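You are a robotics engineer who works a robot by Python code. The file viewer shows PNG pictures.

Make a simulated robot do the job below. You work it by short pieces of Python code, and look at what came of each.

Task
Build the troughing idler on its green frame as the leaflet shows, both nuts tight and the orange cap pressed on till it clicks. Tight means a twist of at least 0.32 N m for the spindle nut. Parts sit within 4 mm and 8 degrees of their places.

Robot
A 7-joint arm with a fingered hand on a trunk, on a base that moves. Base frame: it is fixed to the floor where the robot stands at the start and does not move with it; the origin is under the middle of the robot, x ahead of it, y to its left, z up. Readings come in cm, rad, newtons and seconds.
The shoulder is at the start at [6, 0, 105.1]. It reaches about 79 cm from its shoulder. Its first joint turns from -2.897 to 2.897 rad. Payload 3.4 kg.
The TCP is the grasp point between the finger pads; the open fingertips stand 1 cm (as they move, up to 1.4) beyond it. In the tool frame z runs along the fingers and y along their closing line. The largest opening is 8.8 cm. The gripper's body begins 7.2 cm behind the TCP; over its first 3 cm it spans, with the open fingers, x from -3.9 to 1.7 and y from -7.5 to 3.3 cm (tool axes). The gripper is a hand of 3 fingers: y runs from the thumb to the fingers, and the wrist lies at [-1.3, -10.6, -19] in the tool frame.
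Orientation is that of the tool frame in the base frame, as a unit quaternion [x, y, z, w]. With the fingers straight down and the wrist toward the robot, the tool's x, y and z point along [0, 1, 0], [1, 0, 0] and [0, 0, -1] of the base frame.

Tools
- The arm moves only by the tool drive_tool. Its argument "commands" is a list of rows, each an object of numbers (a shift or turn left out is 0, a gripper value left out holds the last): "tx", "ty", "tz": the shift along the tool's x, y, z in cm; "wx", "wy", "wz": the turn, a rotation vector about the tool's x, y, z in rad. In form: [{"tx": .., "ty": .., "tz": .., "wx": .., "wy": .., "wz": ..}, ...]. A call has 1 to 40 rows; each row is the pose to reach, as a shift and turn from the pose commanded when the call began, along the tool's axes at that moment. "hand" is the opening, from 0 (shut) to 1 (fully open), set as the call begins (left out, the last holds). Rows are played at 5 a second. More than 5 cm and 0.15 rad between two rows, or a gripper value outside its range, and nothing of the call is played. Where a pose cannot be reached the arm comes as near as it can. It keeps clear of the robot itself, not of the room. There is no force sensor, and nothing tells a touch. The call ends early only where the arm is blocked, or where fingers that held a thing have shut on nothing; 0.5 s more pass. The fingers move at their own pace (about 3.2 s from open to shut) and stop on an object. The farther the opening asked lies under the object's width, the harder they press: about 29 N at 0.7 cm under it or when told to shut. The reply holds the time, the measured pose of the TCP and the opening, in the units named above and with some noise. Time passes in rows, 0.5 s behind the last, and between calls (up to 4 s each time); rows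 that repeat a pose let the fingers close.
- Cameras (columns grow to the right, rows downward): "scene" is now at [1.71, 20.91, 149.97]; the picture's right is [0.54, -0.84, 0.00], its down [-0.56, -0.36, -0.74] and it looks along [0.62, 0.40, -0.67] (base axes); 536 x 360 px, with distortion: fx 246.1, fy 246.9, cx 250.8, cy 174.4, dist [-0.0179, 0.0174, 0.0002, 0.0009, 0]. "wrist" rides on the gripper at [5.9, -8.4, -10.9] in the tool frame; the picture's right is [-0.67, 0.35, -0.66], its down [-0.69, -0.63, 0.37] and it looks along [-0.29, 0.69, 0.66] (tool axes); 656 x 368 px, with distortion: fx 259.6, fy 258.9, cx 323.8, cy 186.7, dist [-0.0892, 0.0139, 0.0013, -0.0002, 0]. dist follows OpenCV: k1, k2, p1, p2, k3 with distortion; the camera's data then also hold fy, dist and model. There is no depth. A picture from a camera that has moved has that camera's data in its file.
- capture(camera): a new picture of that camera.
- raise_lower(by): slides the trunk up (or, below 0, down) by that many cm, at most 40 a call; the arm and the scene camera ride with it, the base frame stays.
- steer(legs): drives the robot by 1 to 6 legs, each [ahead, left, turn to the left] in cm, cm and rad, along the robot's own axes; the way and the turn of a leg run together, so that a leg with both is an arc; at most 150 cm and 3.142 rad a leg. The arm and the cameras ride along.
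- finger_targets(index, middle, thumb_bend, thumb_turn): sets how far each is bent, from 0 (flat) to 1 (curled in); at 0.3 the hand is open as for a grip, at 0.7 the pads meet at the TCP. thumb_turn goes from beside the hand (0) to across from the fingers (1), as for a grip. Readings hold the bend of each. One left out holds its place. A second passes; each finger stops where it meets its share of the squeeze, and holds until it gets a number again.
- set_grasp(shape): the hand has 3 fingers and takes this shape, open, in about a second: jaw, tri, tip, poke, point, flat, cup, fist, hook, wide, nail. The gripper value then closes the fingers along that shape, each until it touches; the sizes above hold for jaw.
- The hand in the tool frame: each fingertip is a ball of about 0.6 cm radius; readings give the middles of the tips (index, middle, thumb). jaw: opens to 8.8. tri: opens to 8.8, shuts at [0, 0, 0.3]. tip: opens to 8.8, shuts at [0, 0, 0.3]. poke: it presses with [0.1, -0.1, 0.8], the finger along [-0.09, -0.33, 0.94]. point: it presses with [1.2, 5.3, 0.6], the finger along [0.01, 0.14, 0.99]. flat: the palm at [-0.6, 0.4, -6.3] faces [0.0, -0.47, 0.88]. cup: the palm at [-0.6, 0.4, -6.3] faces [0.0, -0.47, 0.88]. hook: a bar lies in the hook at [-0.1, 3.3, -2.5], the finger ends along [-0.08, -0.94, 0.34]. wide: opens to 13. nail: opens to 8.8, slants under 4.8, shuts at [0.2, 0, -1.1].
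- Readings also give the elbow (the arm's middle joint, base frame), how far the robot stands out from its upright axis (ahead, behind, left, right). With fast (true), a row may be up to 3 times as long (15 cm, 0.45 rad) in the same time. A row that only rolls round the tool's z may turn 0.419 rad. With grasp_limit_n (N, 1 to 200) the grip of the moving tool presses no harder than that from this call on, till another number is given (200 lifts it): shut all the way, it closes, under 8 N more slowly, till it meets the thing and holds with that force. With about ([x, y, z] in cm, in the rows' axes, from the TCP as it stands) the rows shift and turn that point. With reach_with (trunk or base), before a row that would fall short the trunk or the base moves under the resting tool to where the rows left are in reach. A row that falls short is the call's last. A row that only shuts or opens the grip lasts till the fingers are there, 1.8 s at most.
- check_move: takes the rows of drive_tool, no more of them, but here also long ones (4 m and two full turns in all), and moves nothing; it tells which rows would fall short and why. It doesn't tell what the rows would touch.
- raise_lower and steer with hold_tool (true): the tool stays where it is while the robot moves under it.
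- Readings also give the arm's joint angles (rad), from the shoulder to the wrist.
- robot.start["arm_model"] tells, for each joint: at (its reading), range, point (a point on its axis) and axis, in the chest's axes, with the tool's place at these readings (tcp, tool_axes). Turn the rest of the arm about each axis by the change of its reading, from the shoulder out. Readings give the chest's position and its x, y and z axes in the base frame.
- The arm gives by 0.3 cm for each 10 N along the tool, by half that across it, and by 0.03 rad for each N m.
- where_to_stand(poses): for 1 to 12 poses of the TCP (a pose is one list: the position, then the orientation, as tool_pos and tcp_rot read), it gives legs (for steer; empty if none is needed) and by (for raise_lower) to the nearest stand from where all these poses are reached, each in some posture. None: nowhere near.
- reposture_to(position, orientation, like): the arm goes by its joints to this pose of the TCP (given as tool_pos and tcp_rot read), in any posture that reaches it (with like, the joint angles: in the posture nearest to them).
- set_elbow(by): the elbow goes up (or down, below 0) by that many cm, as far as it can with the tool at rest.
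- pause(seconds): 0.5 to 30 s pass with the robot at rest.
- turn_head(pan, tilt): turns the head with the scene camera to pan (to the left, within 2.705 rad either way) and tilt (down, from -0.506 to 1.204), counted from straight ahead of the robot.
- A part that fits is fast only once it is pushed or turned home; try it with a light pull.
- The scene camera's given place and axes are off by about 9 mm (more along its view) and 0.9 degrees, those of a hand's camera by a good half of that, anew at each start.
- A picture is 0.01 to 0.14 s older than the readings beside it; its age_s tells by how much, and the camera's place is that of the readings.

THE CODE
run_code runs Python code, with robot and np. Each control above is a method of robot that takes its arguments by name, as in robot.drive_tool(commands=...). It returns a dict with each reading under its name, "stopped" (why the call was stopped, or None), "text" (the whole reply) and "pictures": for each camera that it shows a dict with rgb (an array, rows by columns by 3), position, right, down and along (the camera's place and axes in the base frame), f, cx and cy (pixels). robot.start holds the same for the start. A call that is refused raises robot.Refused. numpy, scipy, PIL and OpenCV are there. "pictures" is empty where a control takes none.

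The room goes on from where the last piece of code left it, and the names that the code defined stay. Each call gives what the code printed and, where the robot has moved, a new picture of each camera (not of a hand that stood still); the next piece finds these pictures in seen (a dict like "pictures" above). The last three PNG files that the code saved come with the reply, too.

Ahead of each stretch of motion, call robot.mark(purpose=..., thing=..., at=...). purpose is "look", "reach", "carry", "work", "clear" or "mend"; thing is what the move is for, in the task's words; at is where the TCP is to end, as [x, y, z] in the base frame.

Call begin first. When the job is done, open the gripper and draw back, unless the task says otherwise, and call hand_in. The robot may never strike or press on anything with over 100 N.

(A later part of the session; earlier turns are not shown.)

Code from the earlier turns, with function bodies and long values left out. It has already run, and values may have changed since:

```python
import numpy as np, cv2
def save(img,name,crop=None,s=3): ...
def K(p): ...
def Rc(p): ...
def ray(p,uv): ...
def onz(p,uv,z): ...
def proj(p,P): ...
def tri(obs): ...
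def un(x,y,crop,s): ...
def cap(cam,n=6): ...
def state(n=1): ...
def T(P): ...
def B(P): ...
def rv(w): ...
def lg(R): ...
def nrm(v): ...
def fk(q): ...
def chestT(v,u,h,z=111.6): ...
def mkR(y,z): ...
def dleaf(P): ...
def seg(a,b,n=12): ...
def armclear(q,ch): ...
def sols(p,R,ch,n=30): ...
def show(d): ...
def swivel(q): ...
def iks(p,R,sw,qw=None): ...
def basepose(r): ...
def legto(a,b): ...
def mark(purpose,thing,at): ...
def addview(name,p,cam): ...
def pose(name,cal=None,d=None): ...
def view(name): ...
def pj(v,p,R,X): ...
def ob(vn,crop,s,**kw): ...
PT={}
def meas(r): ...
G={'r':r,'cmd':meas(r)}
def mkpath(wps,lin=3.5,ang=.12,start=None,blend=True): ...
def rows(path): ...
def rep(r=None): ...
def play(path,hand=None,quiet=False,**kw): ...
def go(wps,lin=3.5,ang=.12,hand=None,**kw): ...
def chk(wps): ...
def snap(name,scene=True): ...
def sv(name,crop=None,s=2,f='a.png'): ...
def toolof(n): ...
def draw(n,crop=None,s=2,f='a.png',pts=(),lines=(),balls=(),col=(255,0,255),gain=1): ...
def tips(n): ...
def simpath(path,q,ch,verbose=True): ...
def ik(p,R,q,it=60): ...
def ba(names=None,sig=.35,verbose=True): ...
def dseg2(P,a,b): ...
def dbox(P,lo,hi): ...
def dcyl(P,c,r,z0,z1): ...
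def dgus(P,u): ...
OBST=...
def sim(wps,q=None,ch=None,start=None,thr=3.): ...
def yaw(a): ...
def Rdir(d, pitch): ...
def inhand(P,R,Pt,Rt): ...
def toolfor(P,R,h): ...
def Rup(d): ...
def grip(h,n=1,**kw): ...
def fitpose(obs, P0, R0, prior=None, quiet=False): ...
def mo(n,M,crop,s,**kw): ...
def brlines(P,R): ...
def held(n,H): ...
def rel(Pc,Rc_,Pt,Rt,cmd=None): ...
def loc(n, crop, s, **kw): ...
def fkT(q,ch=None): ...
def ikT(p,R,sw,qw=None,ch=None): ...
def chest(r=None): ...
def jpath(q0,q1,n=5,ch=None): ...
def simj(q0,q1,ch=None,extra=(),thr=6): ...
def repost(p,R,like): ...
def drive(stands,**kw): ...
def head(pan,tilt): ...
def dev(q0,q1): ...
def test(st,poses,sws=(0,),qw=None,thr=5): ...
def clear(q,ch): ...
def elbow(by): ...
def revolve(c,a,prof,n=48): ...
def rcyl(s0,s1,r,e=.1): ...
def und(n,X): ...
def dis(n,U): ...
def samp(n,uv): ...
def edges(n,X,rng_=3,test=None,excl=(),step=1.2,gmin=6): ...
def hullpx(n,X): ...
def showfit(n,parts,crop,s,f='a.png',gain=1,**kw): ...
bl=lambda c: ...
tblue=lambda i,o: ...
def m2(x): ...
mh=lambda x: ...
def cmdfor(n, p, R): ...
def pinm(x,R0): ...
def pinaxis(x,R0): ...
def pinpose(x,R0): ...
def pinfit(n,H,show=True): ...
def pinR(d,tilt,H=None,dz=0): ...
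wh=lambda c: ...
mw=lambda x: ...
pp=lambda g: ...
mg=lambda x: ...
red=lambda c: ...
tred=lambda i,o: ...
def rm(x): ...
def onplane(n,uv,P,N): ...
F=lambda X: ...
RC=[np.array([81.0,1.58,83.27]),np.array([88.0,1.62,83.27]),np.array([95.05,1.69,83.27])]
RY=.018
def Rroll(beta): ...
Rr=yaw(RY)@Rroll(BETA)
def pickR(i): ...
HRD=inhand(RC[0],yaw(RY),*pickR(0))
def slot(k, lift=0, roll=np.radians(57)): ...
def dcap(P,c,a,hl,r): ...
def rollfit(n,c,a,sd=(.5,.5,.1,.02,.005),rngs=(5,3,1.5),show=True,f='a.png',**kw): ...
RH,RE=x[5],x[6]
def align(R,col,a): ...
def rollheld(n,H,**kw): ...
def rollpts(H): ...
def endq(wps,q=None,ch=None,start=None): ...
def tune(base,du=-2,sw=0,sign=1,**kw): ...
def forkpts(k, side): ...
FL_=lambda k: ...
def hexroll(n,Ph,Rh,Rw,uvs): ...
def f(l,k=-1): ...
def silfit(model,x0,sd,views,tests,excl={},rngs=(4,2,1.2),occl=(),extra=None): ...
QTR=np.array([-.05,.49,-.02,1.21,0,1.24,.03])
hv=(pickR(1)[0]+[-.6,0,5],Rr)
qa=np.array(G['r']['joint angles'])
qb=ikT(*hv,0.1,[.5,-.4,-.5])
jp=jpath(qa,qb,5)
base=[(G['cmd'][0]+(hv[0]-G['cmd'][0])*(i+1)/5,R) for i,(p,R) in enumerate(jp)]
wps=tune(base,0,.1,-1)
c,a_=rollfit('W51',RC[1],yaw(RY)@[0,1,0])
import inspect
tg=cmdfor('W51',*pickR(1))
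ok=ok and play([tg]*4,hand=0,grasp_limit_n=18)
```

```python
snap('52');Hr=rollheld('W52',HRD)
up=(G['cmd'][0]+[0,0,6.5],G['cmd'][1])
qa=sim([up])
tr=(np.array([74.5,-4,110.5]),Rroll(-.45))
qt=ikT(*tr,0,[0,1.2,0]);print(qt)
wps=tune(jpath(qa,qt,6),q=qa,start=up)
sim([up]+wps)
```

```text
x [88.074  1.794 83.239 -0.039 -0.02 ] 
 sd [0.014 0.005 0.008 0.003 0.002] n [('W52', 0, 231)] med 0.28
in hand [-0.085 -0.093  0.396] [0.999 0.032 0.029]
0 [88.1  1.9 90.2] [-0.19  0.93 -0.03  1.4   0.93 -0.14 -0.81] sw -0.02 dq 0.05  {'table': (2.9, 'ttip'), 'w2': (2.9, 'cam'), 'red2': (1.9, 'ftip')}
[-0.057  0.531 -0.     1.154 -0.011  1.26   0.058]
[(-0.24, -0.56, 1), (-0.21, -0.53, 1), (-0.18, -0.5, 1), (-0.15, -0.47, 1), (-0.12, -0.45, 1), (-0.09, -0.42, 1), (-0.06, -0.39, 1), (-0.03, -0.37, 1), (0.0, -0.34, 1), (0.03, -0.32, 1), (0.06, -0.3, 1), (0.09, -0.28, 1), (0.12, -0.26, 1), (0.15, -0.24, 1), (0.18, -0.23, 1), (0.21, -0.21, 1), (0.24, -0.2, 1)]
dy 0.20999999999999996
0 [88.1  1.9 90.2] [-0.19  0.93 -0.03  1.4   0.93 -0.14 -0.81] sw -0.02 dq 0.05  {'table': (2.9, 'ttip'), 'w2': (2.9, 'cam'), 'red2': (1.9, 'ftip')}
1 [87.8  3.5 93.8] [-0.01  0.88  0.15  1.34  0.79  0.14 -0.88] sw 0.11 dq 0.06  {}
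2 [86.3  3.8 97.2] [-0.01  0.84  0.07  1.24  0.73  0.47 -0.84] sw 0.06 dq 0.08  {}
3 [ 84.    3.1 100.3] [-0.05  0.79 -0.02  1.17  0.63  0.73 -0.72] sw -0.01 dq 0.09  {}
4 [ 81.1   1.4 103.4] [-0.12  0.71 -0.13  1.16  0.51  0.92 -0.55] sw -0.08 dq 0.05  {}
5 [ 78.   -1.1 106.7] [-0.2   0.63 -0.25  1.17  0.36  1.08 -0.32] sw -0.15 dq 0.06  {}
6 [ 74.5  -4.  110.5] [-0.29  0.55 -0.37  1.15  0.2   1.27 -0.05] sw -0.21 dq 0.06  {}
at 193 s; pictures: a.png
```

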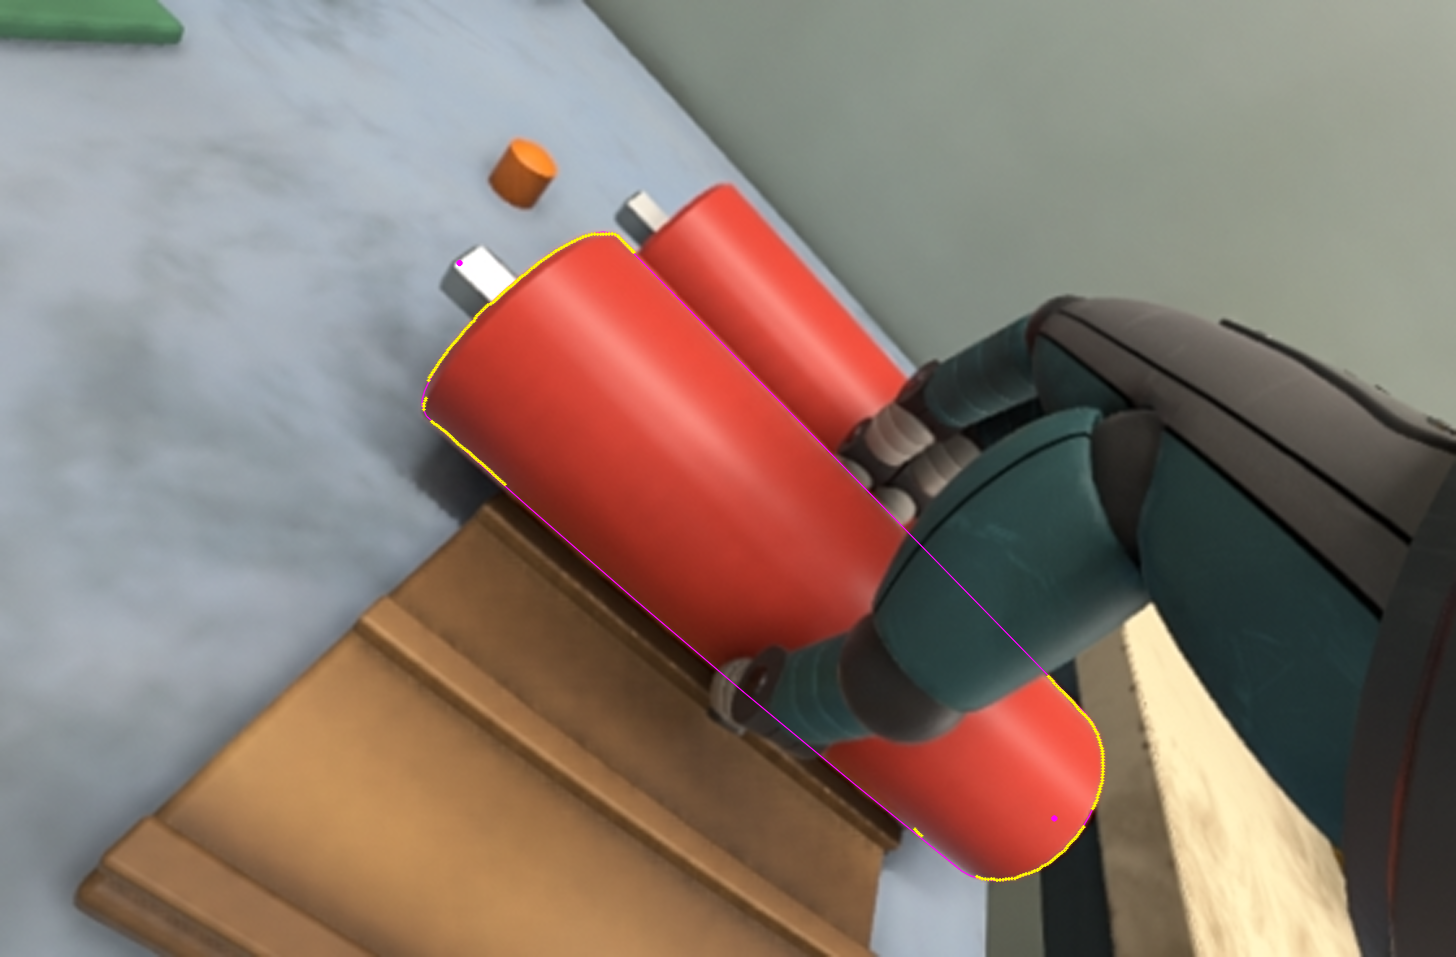

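```python
for du in(-4,0,2):
    w=tune(jpath(qa,qt,6),du,q=qa,start=up)
for st in[(35,67,0),(34,68,0),(28,46,0)]:
    test(st,[('tr',tr[0]+[st[0]-19.8,st[1]+7.8,0],tr[1])]+[('s%g'%l,*toolfor(*slot(0,l,np.radians(60)),Hr)) for l in(9,4.7,0)],(0,-.3,.3),[0,1.2,0])
draw('W52',(155,80,215,135),16,'a.png')
```

```text
[(-0.24, -0.52, 1), (-0.21, -0.49, 1), (-0.18, -0.46, 1), (-0.15, -0.43, 1), (-0.12, -0.41, 1), (-0.09, -0.38, 1), (-0.06, -0.35, 1), (-0.03, -0.33, 1), (0.0, -0.31, 1), (0.03, -0.29, 1), (0.06, -0.27, 1), (0.09, -0.25, 1), (0.12, -0.23, 1), (0.15, -0.21, 1), (0.18, -0.2, 1), (0.21, -0.18, 1), (0.24, -0.17, 1)]
dy 0.15000000000000002
[(-0.24, -0.59, 1), (-0.21, -0.57, 1), (-0.18, -0.54, 1), (-0.15, -0.51, 1), (-0.12, -0.49, 1), (-0.09, -0.46, 1), (-0.06, -0.43, 1), (-0.03, -0.41, 1), (0.0, -0.38, 1), (0.03, -0.36, 1), (0.06, -0.34, 1), (0.09, -0.32, 1), (0.12, -0.3, 1), (0.15, -0.28, 1), (0.18, -0.26, 1), (0.21, -0.24, 1), (0.24, -0.23, 1)]
dy 0.24
[(-0.24, -0.62, 1), (-0.21, -0.6, 1), (-0.18, -0.57, 1), (-0.15, -0.55, 1), (-0.12, -0.52, 1), (-0.09, -0.5, 1), (-0.06, -0.47, 1), (-0.03, -0.45, 1), (0.0, -0.42, 1), (0.03, -0.4, 1), (0.06, -0.37, 1), (0.09, -0.35, 1), (0.12, -0.33, 1), (0.15, -0.31, 1), (0.18, -0.29, 1), (0.21, -0.27, 1), (0.24, -0.26, 1)]
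dy 0.24
stand (35, 67, 0)
   tr D 51.7 sw 0.0 [-0.05  0.53 -0.    1.15 -0.01  1.26  0.06]  {}
   tr D 51.7 sw -0.3 [-0.38  0.58 -0.52  1.15  0.29  1.28 -0.1 ]  {}
   tr D 51.7 sw 0.3 [ 0.27  0.58  0.52  1.15 -0.32  1.29  0.21]  {}
   s9 D 48.1 sw 0.0 [ 0.48  0.66  0.    1.4  -0.03  1.23 -0.48]  {}
   s9 D 48.1 sw -0.3 [ 0.15  0.7  -0.47  1.4   0.27  1.25 -0.66]  {}
   s9 D 48.1 sw 0.3 [ 0.8   0.7   0.47  1.4  -0.33  1.26 -0.29]  {}
   s4.7 D 47.7 sw 0.0 [ 0.48  0.73  0.    1.43 -0.03  1.12 -0.47]  {}
   s4.7 D 47.7 sw -0.3 [ 0.17  0.78 -0.43  1.43  0.29  1.15 -0.67]  {}
   s4.7 D 47.7 sw 0.3 [ 0.78  0.78  0.44  1.43 -0.35  1.16 -0.28]  {'board': (4.7, 'fore')}
   s0 D 47.7 sw 0.0 [ 0.48  0.83  0.    1.43 -0.03  1.03 -0.47]  {'board': (3.6, 'fore'), 'beam': (3.4, 'ftip')}
   s0 D 47.7 sw -0.3 [ 0.2   0.87 -0.4   1.43  0.31  1.05 -0.68]  {'beam': (3.4, 'ftip')}
   s0 D 47.7 sw 0.3 [ 0.75  0.87  0.4   1.43 -0.37  1.06 -0.26]  {'board': (2.2, 'fore'), 'beam': (3.4, 'ftip')}
stand (34, 68, 0)
   tr D 51.7 sw 0.0 [-0.05  0.53 -0.    1.15 -0.01  1.26  0.06]  {}
   tr D 51.7 sw -0.3 [-0.38  0.58 -0.52  1.15  0.29  1.28 -0.1 ]  {}
   tr D 51.7 sw 0.3 [ 0.27  0.58  0.52  1.15 -0.32  1.29  0.21]  {}
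   s9 D 49.5 sw 0.0 [ 0.48  0.71  0.    1.32 -0.03  1.26 -0.48]  {}
   s9 D 49.5 sw -0.3 [ 0.19  0.75 -0.44  1.32  0.27  1.28 -0.66]  {}
   s9 D 49.5 sw 0.3 [ 0.77  0.75  0.44  1.32 -0.33  1.29 -0.31]  {}
   s4.7 D 49.0 sw 0.0 [ 0.48  0.78  0.    1.34 -0.03  1.16 -0.48]  {}
   s4.7 D 49.0 sw -0.3 [ 0.21  0.82 -0.41  1.34  0.29  1.18 -0.67]  {}
   s4.7 D 49.0 sw 0.3 [ 0.76  0.82  0.42  1.34 -0.35  1.19 -0.3 ]  {'board': (4.0, 'fore')}
   s0 D 49.0 sw 0.0 [ 0.48  0.87  0.    1.35 -0.03  1.06 -0.48]  {'board': (3.0, 'fore'), 'beam': (3.4, 'ftip')}
   s0 D 49.0 sw -0.3 [ 0.23  0.91 -0.38  1.35  0.31  1.09 -0.67]  {'board': (4.5, 'fore'), 'beam': (3.4, 'ftip')}
   s0 D 49.0 sw 0.3 [ 0.74  0.91  0.38  1.35 -0.37  1.1  -0.29]  {'board': (1.5, 'fore'), 'beam': (3.4, 'ftip')}
stand (28, 46, 0)
   tr D 51.7 sw 0.0 [-0.05  0.53 -0.    1.15 -0.01  1.26  0.06]  {}
   tr D 51.7 sw -0.3 [-0.38  0.58 -0.52  1.15  0.29  1.28 -0.1 ]  {}
   tr D 51.7 sw 0.3 [ 0.27  0.58  0.52  1.15 -0.32  1.29  0.21]  {}
   s9 D 49.9 sw 0.0 [ 0.02  0.72 -0.    1.29  0.04  1.27 -0.04]  {}
   s9 D 49.9 sw -0.3 [-0.26  0.77 -0.44  1.29  0.34  1.3  -0.21]  {}
   s9 D 49.9 sw 0.3 [ 0.3   0.77  0.44  1.29 -0.26  1.29  0.13]  {}
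   s4.7 D 49.4 sw 0.0 [ 0.02  0.79 -0.    1.32  0.04  1.17 -0.05]  {'board': (4.0, 'fore')}
   s4.7 D 49.4 sw -0.3 [-0.25  0.84 -0.41  1.32  0.36  1.2  -0.23]  {'board': (3.7, 'fore')}
   s4.7 D 49.4 sw 0.3 [ 0.28  0.83  0.41  1.32 -0.28  1.19  0.13]  {'board': (3.6, 'fore')}
   s0 D 49.4 sw 0.0 [ 0.02  0.89 -0.    1.32  0.04  1.07 -0.05]  {'board': (1.5, 'fore'), 'beam': (3.4, 'ftip')}
   s0 D 49.4 sw -0.3 [-0.23  0.93 -0.38  1.32  0.38  1.11 -0.24]  {'board': (1.0, 'fore'), 'beam': (3.4, 'ftip')}
   s0 D 49.4 sw 0.3 [ 0.26  0.93  0.38  1.32 -0.29  1.09  0.14]  {'board': (1.0, 'fore'), 'beam': (3.4, 'ftip')}
at 193 s; pictures: a.png
```

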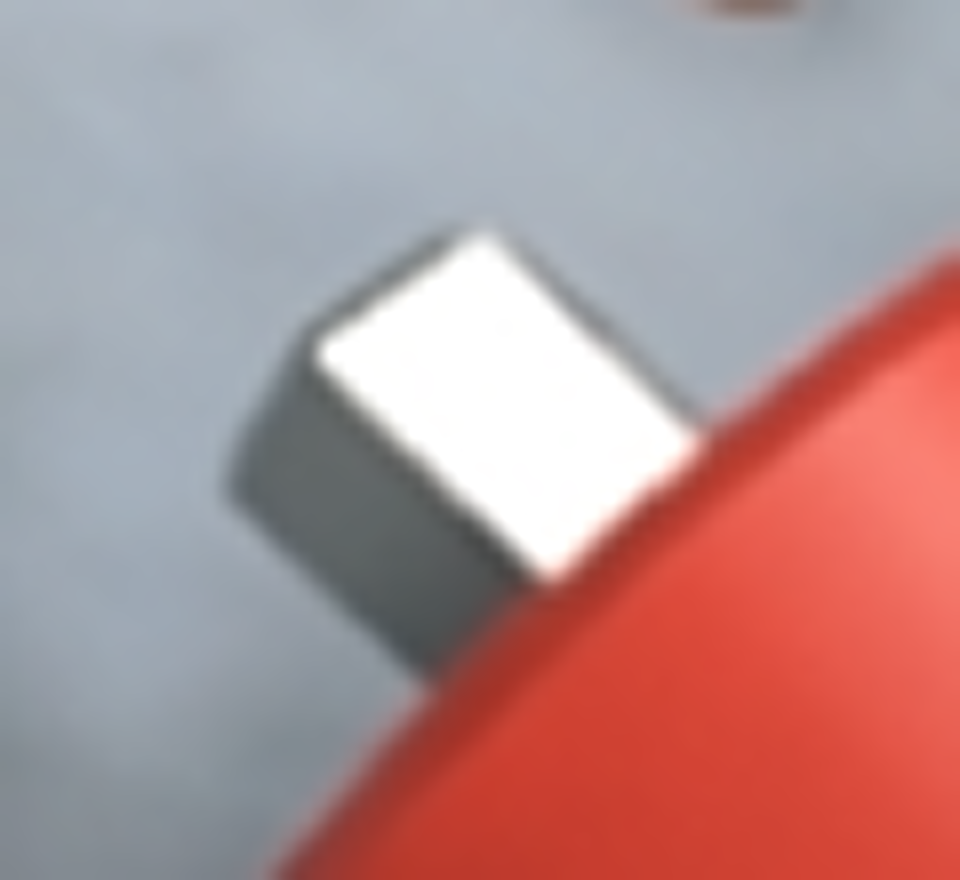

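```python
Ph,Rh=held('W52',Hr);cr=(155,80,215,135)
uv=np.array([un(*p,cr,16) for p in[(226,485),(315,350),(487,228)]])
hexroll('W52',Ph,Rh,rv([0,-np.pi/3,0]),uv)
print(Rh)
```

```text
roll deg -0.7 [-0.012  9.282  0.017] [ 0.2  0.2  0.1 -0.4 -0.3  0.2  0. ]
[[ 1.     0.019 -0.   ]
 [-0.019  1.     0.019]
 [ 0.    -0.019  1.   ]]
at 193 s; pictures: none, as the robot has not moved
```

```python
base=jpath(qa,qt,6);n_=len(base)
wps=[(p+np.array([0,-2,0])*s,yaw(.06*s)@R) for (p,R),s in zip(base,np.sin(np.pi*np.arange(1,n_+1)/n_))]
qe=sim([up]+wps)
for st in[(20,5,0),(20,15,0),(20,25,0),(23,35,0),(26,45,0),(28,55,0),(31,60,0),(35,67,0)]:
    ch=chestT(*st);print(st,{k:(round(float(d),1),m) for k,(d,m) in clear(qe,ch).items() if d<8})
    p,R=fkT(qe,ch);X=p+np.array(rollpts(Hr))@R.T;print('   roller',{k:round(float(f(X).min()),1) for k,f in OBST.items() if f(X).min()<8})
ch=chestT(35,67,0)
sim([toolfor(*slot(0,l,np.radians(60)),Hr) for l in(9,4.7,0)],q=qe,ch=ch,start=fkT(qe,ch),thr=5)
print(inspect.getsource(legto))
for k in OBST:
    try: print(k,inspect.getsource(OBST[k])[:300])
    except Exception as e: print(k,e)
```

```text
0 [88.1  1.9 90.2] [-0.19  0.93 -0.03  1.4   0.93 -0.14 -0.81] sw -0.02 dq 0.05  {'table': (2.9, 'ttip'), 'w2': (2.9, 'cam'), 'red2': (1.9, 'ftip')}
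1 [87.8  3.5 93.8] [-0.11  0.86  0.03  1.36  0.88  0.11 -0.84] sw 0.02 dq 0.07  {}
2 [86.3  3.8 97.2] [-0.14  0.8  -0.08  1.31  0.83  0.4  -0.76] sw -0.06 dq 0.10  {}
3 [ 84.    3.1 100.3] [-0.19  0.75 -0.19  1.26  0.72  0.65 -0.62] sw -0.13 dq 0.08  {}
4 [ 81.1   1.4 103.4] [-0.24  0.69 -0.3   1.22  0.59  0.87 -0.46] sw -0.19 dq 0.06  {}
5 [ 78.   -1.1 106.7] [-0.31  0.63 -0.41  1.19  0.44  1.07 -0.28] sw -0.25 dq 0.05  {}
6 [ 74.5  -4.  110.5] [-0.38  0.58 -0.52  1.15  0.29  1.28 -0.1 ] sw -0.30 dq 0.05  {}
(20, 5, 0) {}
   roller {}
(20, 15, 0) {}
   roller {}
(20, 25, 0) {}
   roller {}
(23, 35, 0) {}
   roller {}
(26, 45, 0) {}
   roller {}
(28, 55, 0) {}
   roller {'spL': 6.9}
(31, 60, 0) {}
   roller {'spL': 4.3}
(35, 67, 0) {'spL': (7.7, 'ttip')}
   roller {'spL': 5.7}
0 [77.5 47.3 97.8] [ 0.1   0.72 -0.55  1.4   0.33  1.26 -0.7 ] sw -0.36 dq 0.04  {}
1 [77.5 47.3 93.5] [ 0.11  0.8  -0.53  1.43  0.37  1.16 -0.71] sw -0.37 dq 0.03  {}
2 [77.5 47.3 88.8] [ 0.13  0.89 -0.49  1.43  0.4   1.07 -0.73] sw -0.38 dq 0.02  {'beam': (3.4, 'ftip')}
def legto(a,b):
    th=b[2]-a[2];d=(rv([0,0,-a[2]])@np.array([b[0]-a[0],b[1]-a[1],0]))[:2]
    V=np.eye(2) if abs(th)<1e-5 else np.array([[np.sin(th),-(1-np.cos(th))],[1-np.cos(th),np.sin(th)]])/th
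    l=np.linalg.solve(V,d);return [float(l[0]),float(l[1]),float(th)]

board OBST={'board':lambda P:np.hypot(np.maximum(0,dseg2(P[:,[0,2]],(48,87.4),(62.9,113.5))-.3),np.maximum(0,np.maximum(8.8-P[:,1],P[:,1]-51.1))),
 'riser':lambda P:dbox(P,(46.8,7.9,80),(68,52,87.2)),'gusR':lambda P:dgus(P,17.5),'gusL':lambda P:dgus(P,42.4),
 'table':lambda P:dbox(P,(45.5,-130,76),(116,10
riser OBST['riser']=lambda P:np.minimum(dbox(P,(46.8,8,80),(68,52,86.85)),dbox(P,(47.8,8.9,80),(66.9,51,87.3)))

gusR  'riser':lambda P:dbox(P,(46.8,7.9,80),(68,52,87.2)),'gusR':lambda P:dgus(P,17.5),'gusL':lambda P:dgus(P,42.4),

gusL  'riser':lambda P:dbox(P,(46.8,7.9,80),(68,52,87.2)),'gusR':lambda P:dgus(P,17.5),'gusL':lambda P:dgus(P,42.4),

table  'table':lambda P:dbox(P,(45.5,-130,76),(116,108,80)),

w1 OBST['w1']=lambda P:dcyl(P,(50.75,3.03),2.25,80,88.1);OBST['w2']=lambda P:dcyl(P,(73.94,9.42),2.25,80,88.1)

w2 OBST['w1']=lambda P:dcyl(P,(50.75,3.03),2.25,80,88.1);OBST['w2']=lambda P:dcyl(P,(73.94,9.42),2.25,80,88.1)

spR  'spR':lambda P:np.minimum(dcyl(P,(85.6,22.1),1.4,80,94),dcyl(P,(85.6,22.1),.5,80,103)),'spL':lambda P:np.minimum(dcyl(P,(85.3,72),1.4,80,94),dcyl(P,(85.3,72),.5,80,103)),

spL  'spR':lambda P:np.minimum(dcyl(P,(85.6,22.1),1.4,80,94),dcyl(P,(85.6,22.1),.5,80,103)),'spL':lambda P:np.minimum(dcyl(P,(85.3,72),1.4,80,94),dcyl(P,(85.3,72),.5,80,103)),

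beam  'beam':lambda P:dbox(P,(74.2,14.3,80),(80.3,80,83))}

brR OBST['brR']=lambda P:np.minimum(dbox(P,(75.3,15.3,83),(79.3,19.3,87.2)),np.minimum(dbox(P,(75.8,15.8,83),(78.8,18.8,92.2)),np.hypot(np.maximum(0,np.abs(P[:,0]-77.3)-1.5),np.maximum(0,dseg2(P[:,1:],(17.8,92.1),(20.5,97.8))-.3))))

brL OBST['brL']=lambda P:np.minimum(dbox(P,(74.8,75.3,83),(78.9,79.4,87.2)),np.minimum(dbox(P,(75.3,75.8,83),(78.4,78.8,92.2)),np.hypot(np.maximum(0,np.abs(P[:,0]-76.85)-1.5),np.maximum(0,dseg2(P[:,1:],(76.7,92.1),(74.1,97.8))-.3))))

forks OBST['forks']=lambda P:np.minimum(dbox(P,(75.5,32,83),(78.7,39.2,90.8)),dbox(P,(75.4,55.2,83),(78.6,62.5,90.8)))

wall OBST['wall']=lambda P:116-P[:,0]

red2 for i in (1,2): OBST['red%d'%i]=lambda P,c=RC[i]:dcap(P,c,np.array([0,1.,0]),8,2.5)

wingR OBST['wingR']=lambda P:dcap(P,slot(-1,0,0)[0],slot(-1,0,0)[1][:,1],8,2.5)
at 193 s; pictures: none, as the robot has not moved
```

```python
mark('carry','second red roller',toolfor(*slot(0,0,np.radians(60)),Hr)[0])
ok=go([(G['cmd'][0]+[0,0,2],G['cmd'][1]),up]+wps,lin=2.2,ang=.08)
print(G['r']['opening'])
snap('53');Hr2=rollheld('W53',Hr)
```

```text
t 196.7 stop None p [ 74.64  -4.02 110.67] err [ 0.14 -0.02  0.17] [ 0.003 -0.002 -0.001] open 3.92 q [-0.38  0.58 -0.53  1.15  0.3   1.29 -0.1 ] chest [ 19.8  -7.8 111.5]
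3.92
x [ 74.337  -3.965 110.218  -0.013  -0.001] 
 sd [0.006 0.004 0.01  0.001 0.002] n [('W53', 0, 399)] med 0.39
in hand [-0.016 -0.067  0.426] [0.999 0.044 0.025]
at 197 s; pictures: scene, wrist, a.png
```

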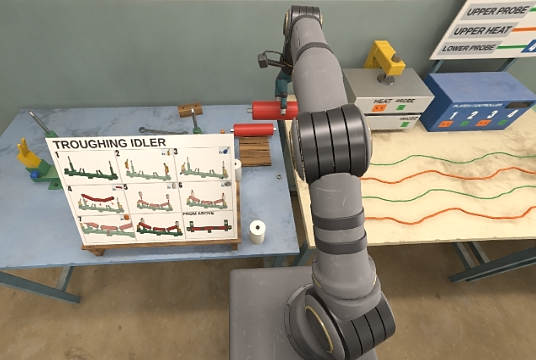

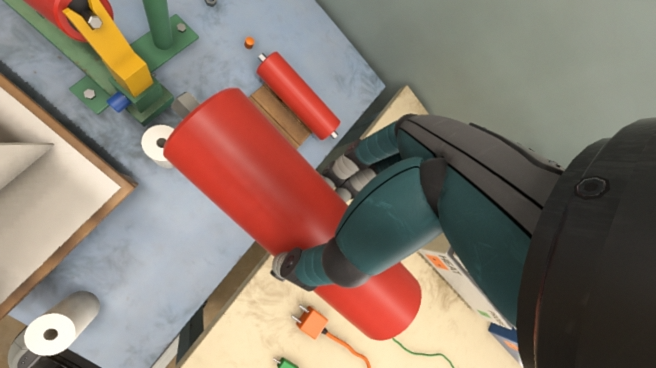

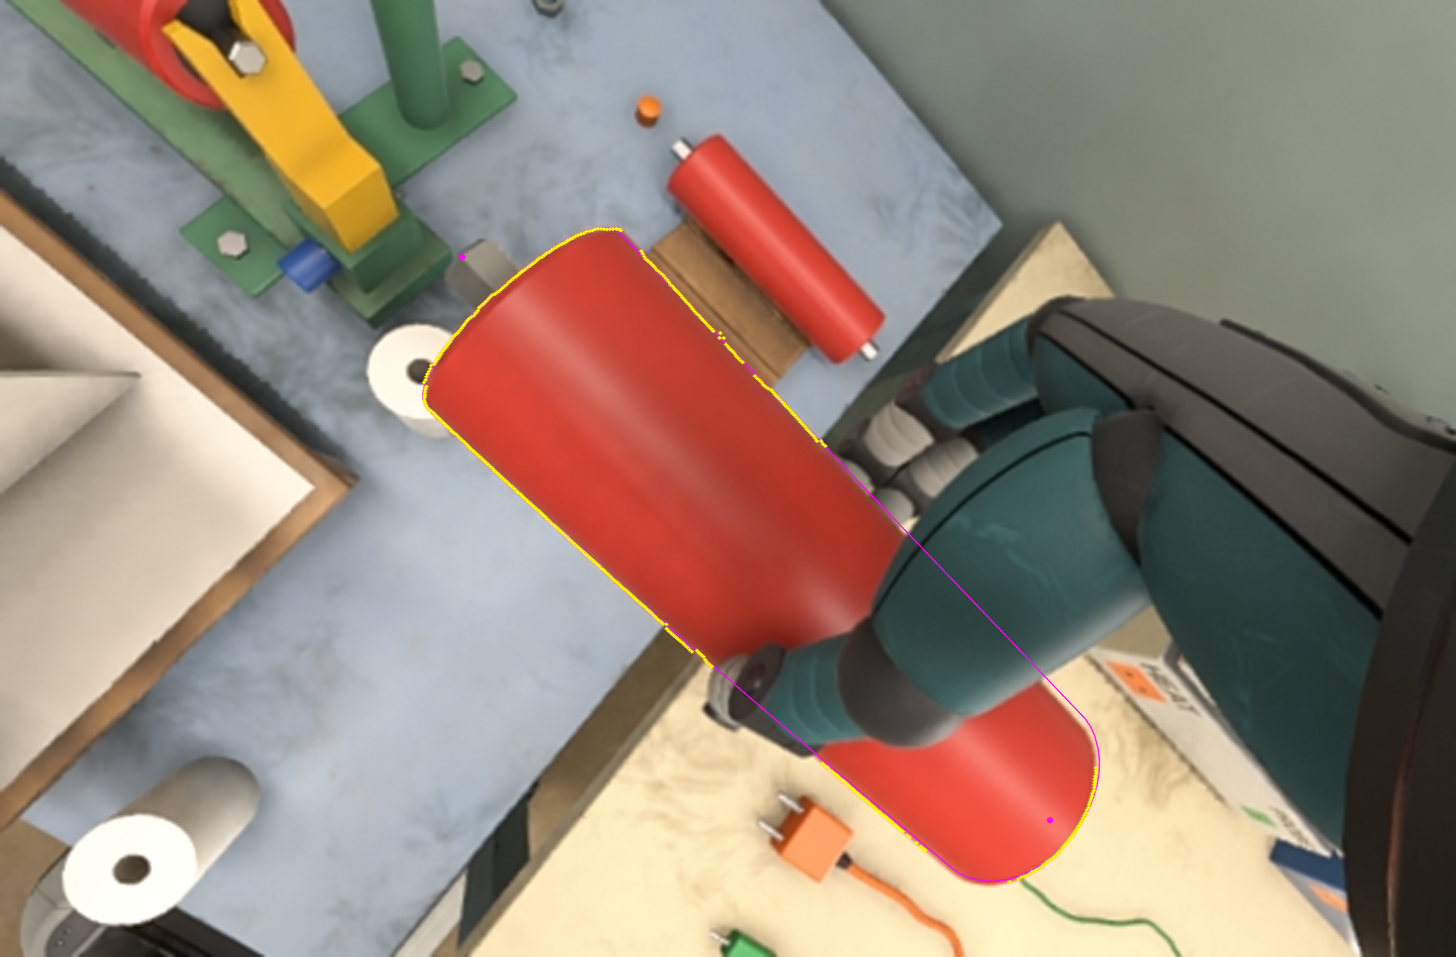

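```python
Hr=Hr2
ok=drive([(20,25,0),(28,64,0),(35,67.5,0)])
head(-.55,1.0)
snap('54');Hr2=rollheld('W54',Hr)
```

```text
base [35.293 66.581  0.007]
t 201.9 stop None p [ 89.89  70.79 110.57] err [0. 0. 0.] [0. 0. 0.] open 4.06 q [-0.38  0.58 -0.53  1.15  0.3   1.29 -0.1 ] chest [ 35.3  66.6 111.5]
x [ 89.678  70.667 110.132   0.002   0.017] 
 sd [0.003 0.003 0.005 0.001 0.001] n [('W54', 0, 484)] med 0.19
in hand [-0.066 -0.089  0.467] [0.999 0.035 0.01 ]
at 203 s; pictures: scene, wrist, a.png
```

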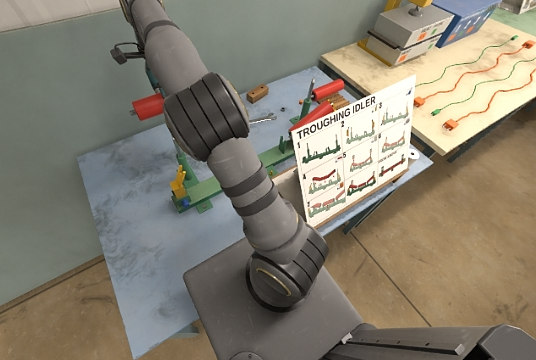

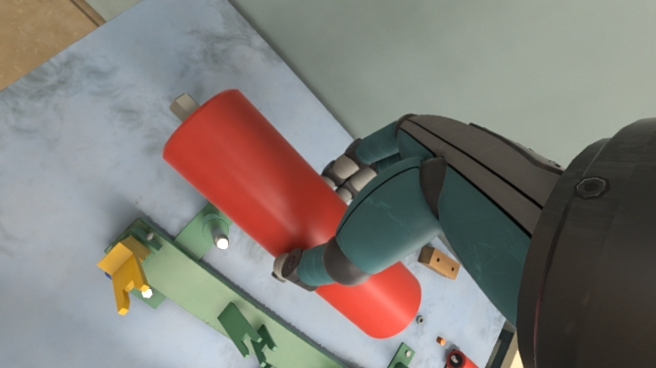

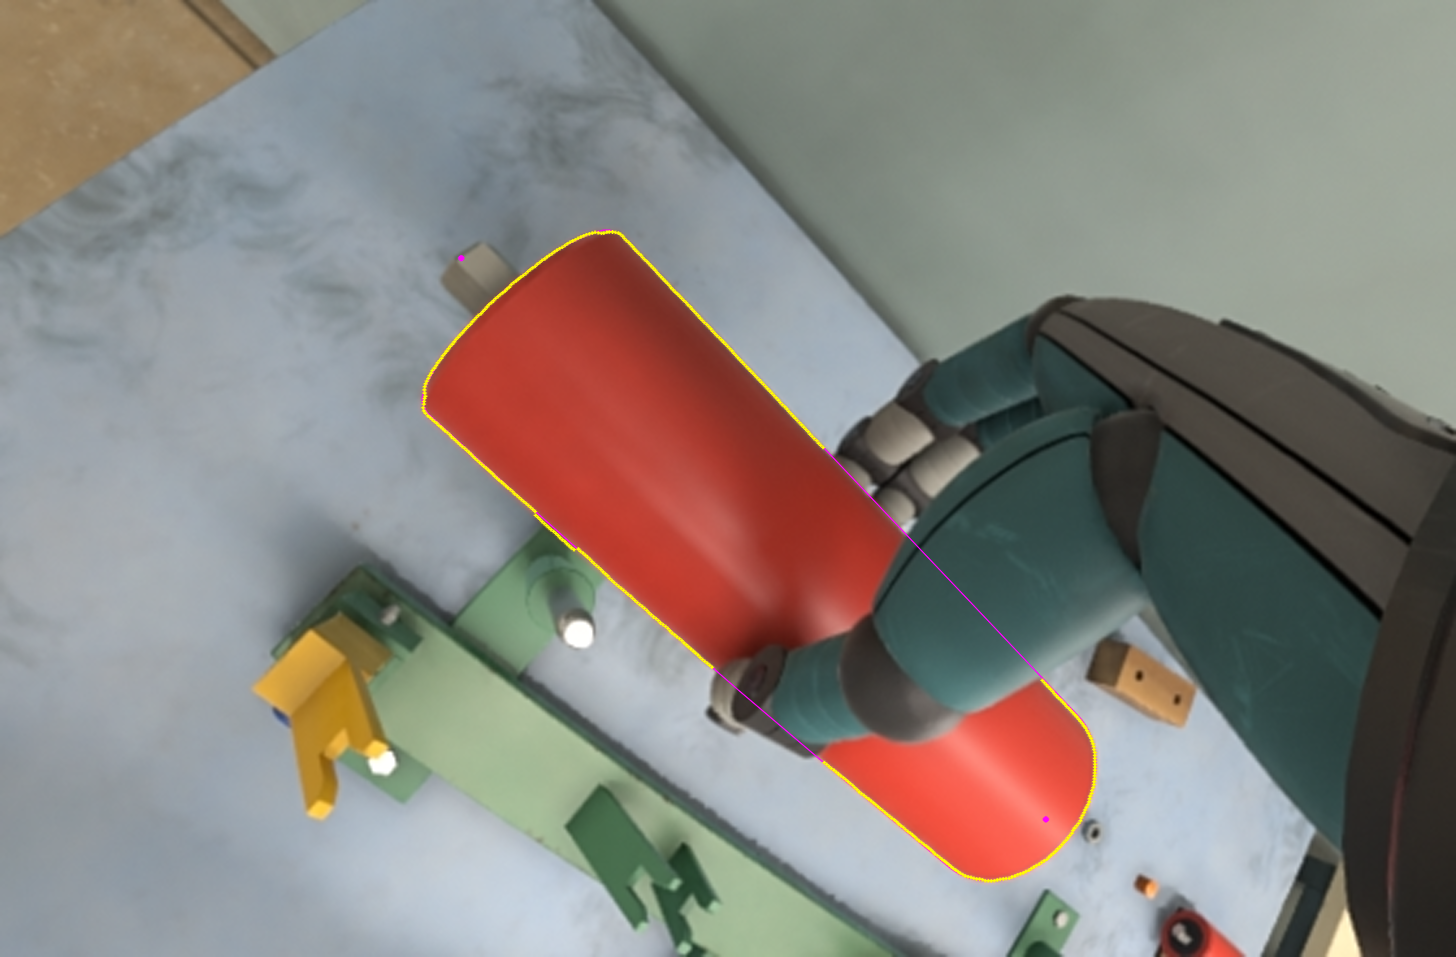

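```python
Hr=Hr2
def objclear(wps,pts,start=None,thr=6,skip=()):
    out={}
    for p,R in mkpath(wps,1.,.05,start=start):
        X=p+np.array(pts)@R.T
        for k,f in OBST.items():
            if k in skip: continue
            d=float(f(X).min())
            if d<min(thr,out.get(k,99)): out[k]=round(d,1)
    return out
R60=np.radians(60)
w9=toolfor(*slot(0,9,R60),Hr);w4=toolfor(*slot(0,4.7,R60),Hr)
via=(np.array([82,57,108.]),rv(.5*lg(w9[1]@G['cmd'][1].T))@G['cmd'][1])
wps=[via,w9,w4];sim(wps,thr=5);oc=objclear(wps,rollpts(Hr));print(oc)
if oc.get('spL',9)>3:
    go(wps,lin=2.2,ang=.08);snap('55')
    Hr2=rollheld('W55',Hr)
    draw('W55',None,2.4,'b.png',pts=list(PT.values()))
    draw('S55',(150,60,400,230),5,'c.png')
```

```text
0 [ 82.  57. 108.] [-0.17  0.47 -0.59  1.41  0.29  1.32 -0.44] sw -0.27 dq 0.04  {}
1 [77.5 47.3 97.8] [ 0.07  0.71 -0.58  1.43  0.33  1.25 -0.71] sw -0.37 dq 0.03  {}
2 [77.5 47.3 93.5] [ 0.08  0.78 -0.55  1.46  0.37  1.15 -0.72] sw -0.38 dq 0.03  {}
{'spL': 3.2, 'forks': 0.0, 'wingR': 2.5}
t 207.2 stop None p [77.76 47.28 93.61] err [ 0.22 -0.01  0.09] [-0.002 -0.003 -0.002] open 4.08 q [ 0.09  0.78 -0.55  1.46  0.37  1.15 -0.71] chest [ 35.3  66.4 111.5]
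x [77.356 47.176 93.134 -0.005  0.013] 
 sd [0.007 0.006 0.021 0.001 0.003] n [('W55', 0, 368)] med 0.50
in hand [-0.067 -0.083  0.534] [ 1.     0.029 -0.002]
at 207 s; pictures: scene, wrist, a.png, b.png, c.png
```

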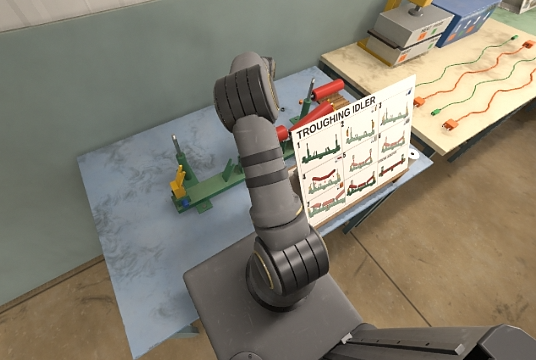

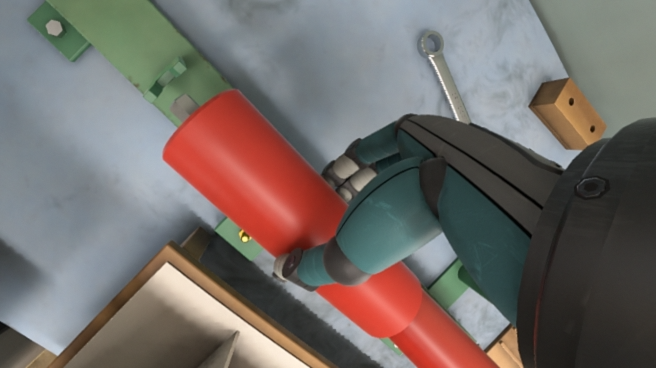

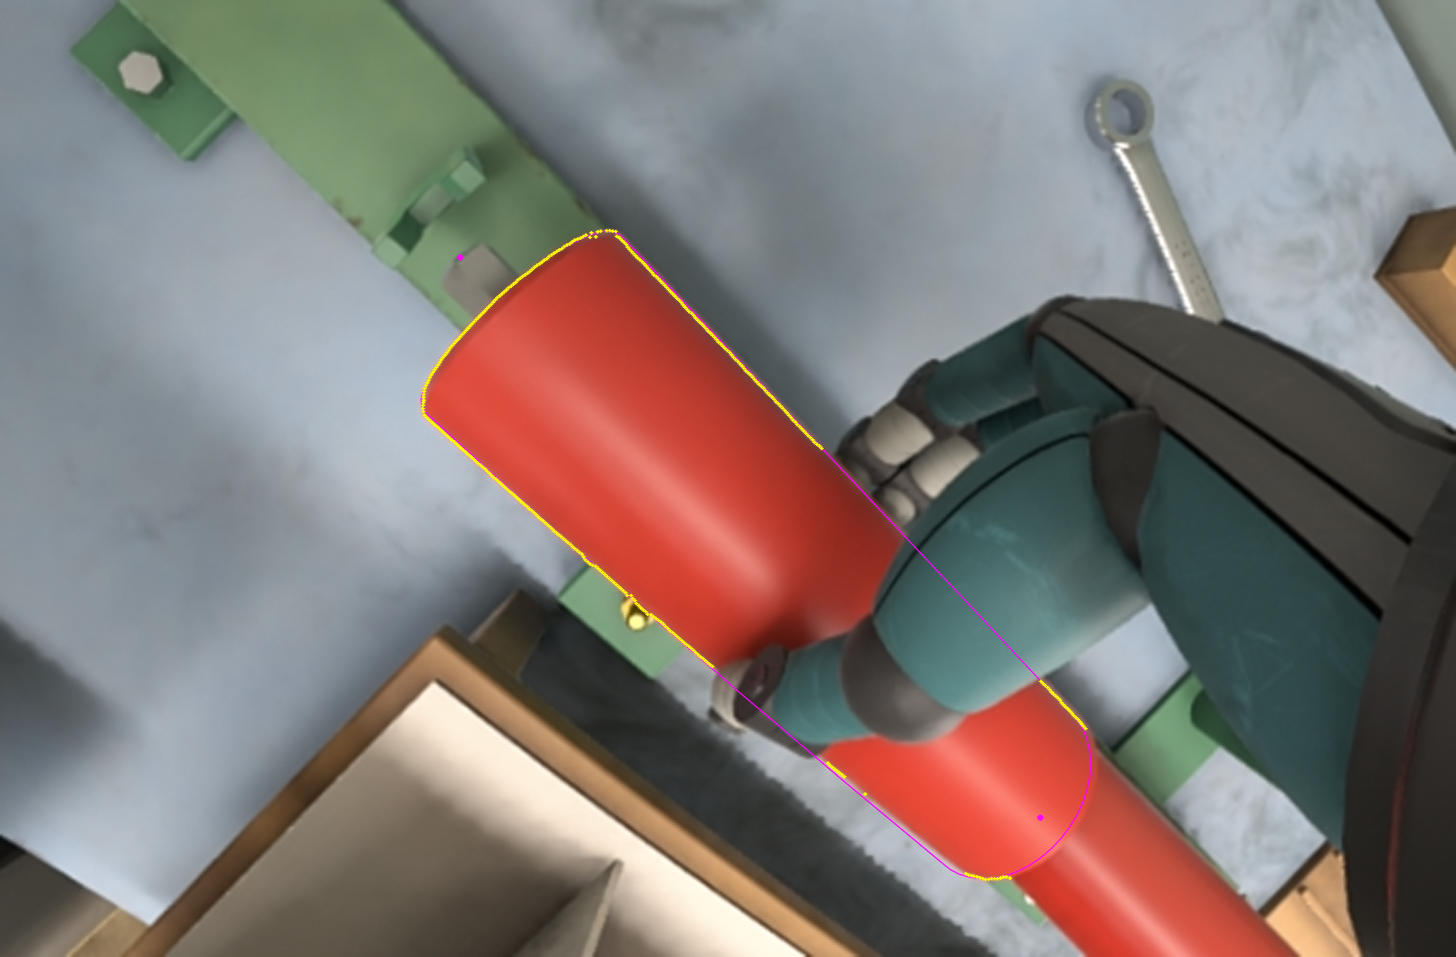

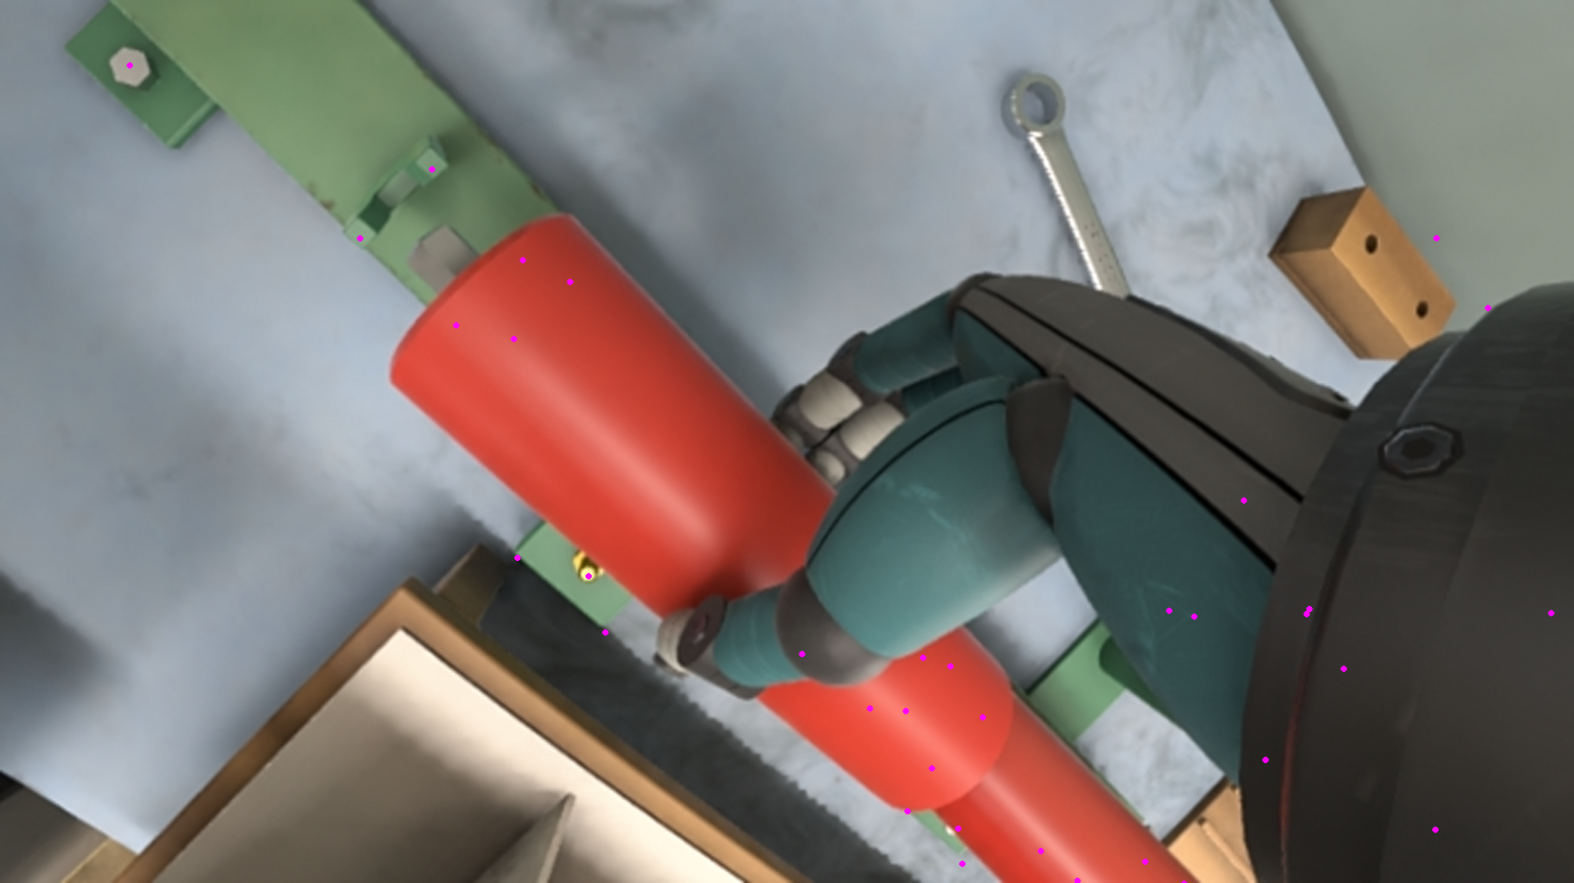

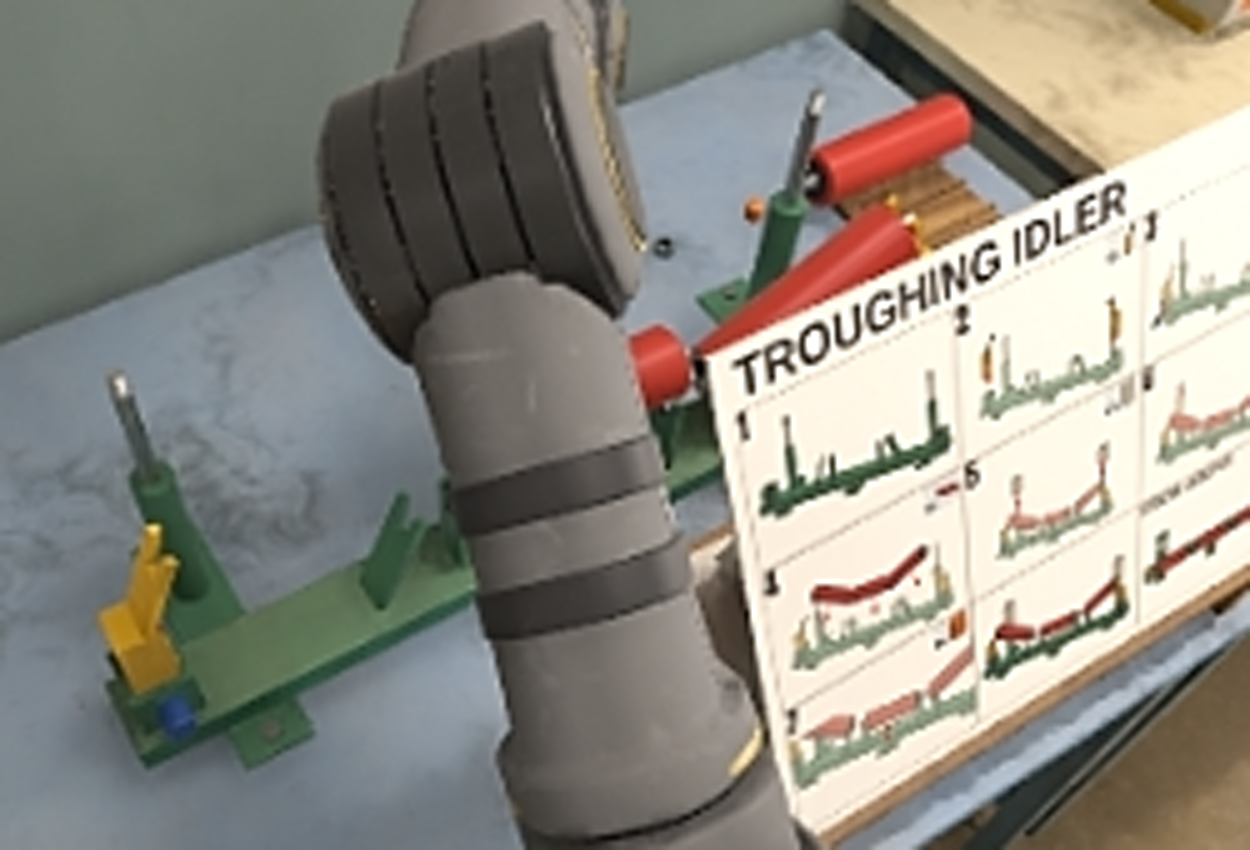

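```python
print({k:np.round(v,2).tolist() for k,v in PT.items()})
draw('W55',(20,0,220,125),7.5,'a.png',pts=list(PT.values()))
draw('W55',(150,200,310,290),9,'b.png',pts=list(PT.values()))
Ph,Rh=held('W55',Hr)
showfit('W55',[revolve(Ph,Rh[:,1],rcyl(-RH,RH,2.5,RE))],(140,70,450,360),4,'c.png')
```

```text
{'w1': [50.59, 3.1, 88.13], 'n1': [73.51, -6.71, 80.43], 'y1h': [72.63, 1.85, 83.12], 'y2h': [55.51, -4.01, 83.01], 'tFR': [45.66, -9.66, 80.09], 'tBR': [115.51, -9.36, 79.95], 'lTR': [62.87, 9.01, 113.35], 'lTL': [62.76, 51.04, 113.29], 'lBR': [48.03, 9.02, 87.34], 'lBL': [47.76, 50.91, 87.39], 'p1': [109.09, 31.47, 86.48], 'p2': [110.43, 26.06, 86.48], 'spR': [86.14, 22.46, 101.93], 'spL': [85.31, 71.8, 102.37], 'sockL': [76.79, 76.57, 87.35], 'boltL': [72.54, 72.41, 80.81], 'w2': [73.91, 9.4, 88.03], 'stBR': [67.72, 8.0, 86.94], 'r1e': [80.62, -7.62, 84.05], 'r2e': [87.61, -7.61, 84.12], 'r3e': [94.82, -7.5, 83.83], 'cap': [96.31, 14.23, 81.31], 'y1a': [65.68, 3.28, 83.24], 'y1b': [65.71, 0.43, 82.8], 'y1c': [74.57, 3.31, 83.08], 'y1d': [74.56, 0.42, 83.0], 'y1bb': [65.77, 0.4, 80.18], 'y1tip': [60.09, 5.03, 83.1], 'y2b': [62.6, -2.83, 82.89], 'y2a': [62.45, -5.83, 82.94], 'y2tip': [67.95, -7.8, 83.01], 'whBR': [66.89, 8.98, 87.31], 'boltF': [72.68, 22.25, 81.14], 'boltB': [89.5, 22.4, 80.99], 'n2': [96.99, 23.68, 80.77], 'skFL': [75.79, 18.86, 87.11], 'skFR': [75.77, 15.78, 87.22], 'skBR': [78.89, 15.86, 87.14], 'skBL': [78.83, 18.83, 87.12], 'ftFL': [71.37, 24.79, 80.3], 'ftFR': [71.2, 19.62, 80.76], 'ftBR': [90.73, 20.03, 80.44], 'gusR': [65.87, 17.34, 87.26], 'stF': [67.85, 9.24, 80.0], 'nip': [71.21, 47.21, 83.84], 'plRa': [75.74, 32.02, 83.09], 'plRb': [78.68, 32.05, 83.06], 'plLa': [75.67, 55.4, 83.06], 'boltLB': [89.19, 72.12, 81.04], 'ftLB': [90.5, 69.76, 80.35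], 'skH': [75.24, 17.29, 85.3], 'skFLo': [75.3, 19.35, 87.1], 'skFRo': [75.36, 15.32, 87.12], 'skBRo': [79.45, 15.36, 87.13], 'skFRb': [75.28, 15.27, 83.12], 'bmFR': [74.35, 14.3, 82.97], 'slFLo': [74.8, 79.23, 87.23], 'slFRo': [74.79, 75.22, 87.24], 'slBRo': [78.65, 75.18, 87.26], 'slH': [74.74, 77.2, 85.32], 'slFLb': [74.95, 79.42, 83.04], 'bmFL': [73.93, 80.17, 83.02], 'bmFLb': [73.96, 80.19, 80.76], 'slFRb': [74.69, 75.16, 83.24], 'skFLb': [75.16, 19.2, 83.19], 'r2L': [88.07, 10.88, 83.19], 'r3L': [95.18, 11.6, 83.43], 'crF': [78.67, -4.29, 81.11], 'capT': [96.63, 14.36, 81.32], 'LsF': [75.9, 58.57, 90.53], 'LsB': [78.32, 58.54, 90.58], 'LvF': [75.91, 55.65, 90.03], 'LvB': [78.31, 55.68, 89.93], 'RvF': [76.0, 38.76, 89.97], 'RvB': [78.41, 38.75, 89.99], 'plLb': [78.61, 55.48, 83.03], 'nbFL': [69.27, 49.46, 82.15], 'nbFR': [69.29, 44.64, 82.19], 'rust': [74.45, 37.96, 83.03], 'RsF': [76.03, 35.8, 90.64], 'RsB': [78.43, 35.82, 90.6]}
at 207 s; pictures: a.png, b.png, c.png
```

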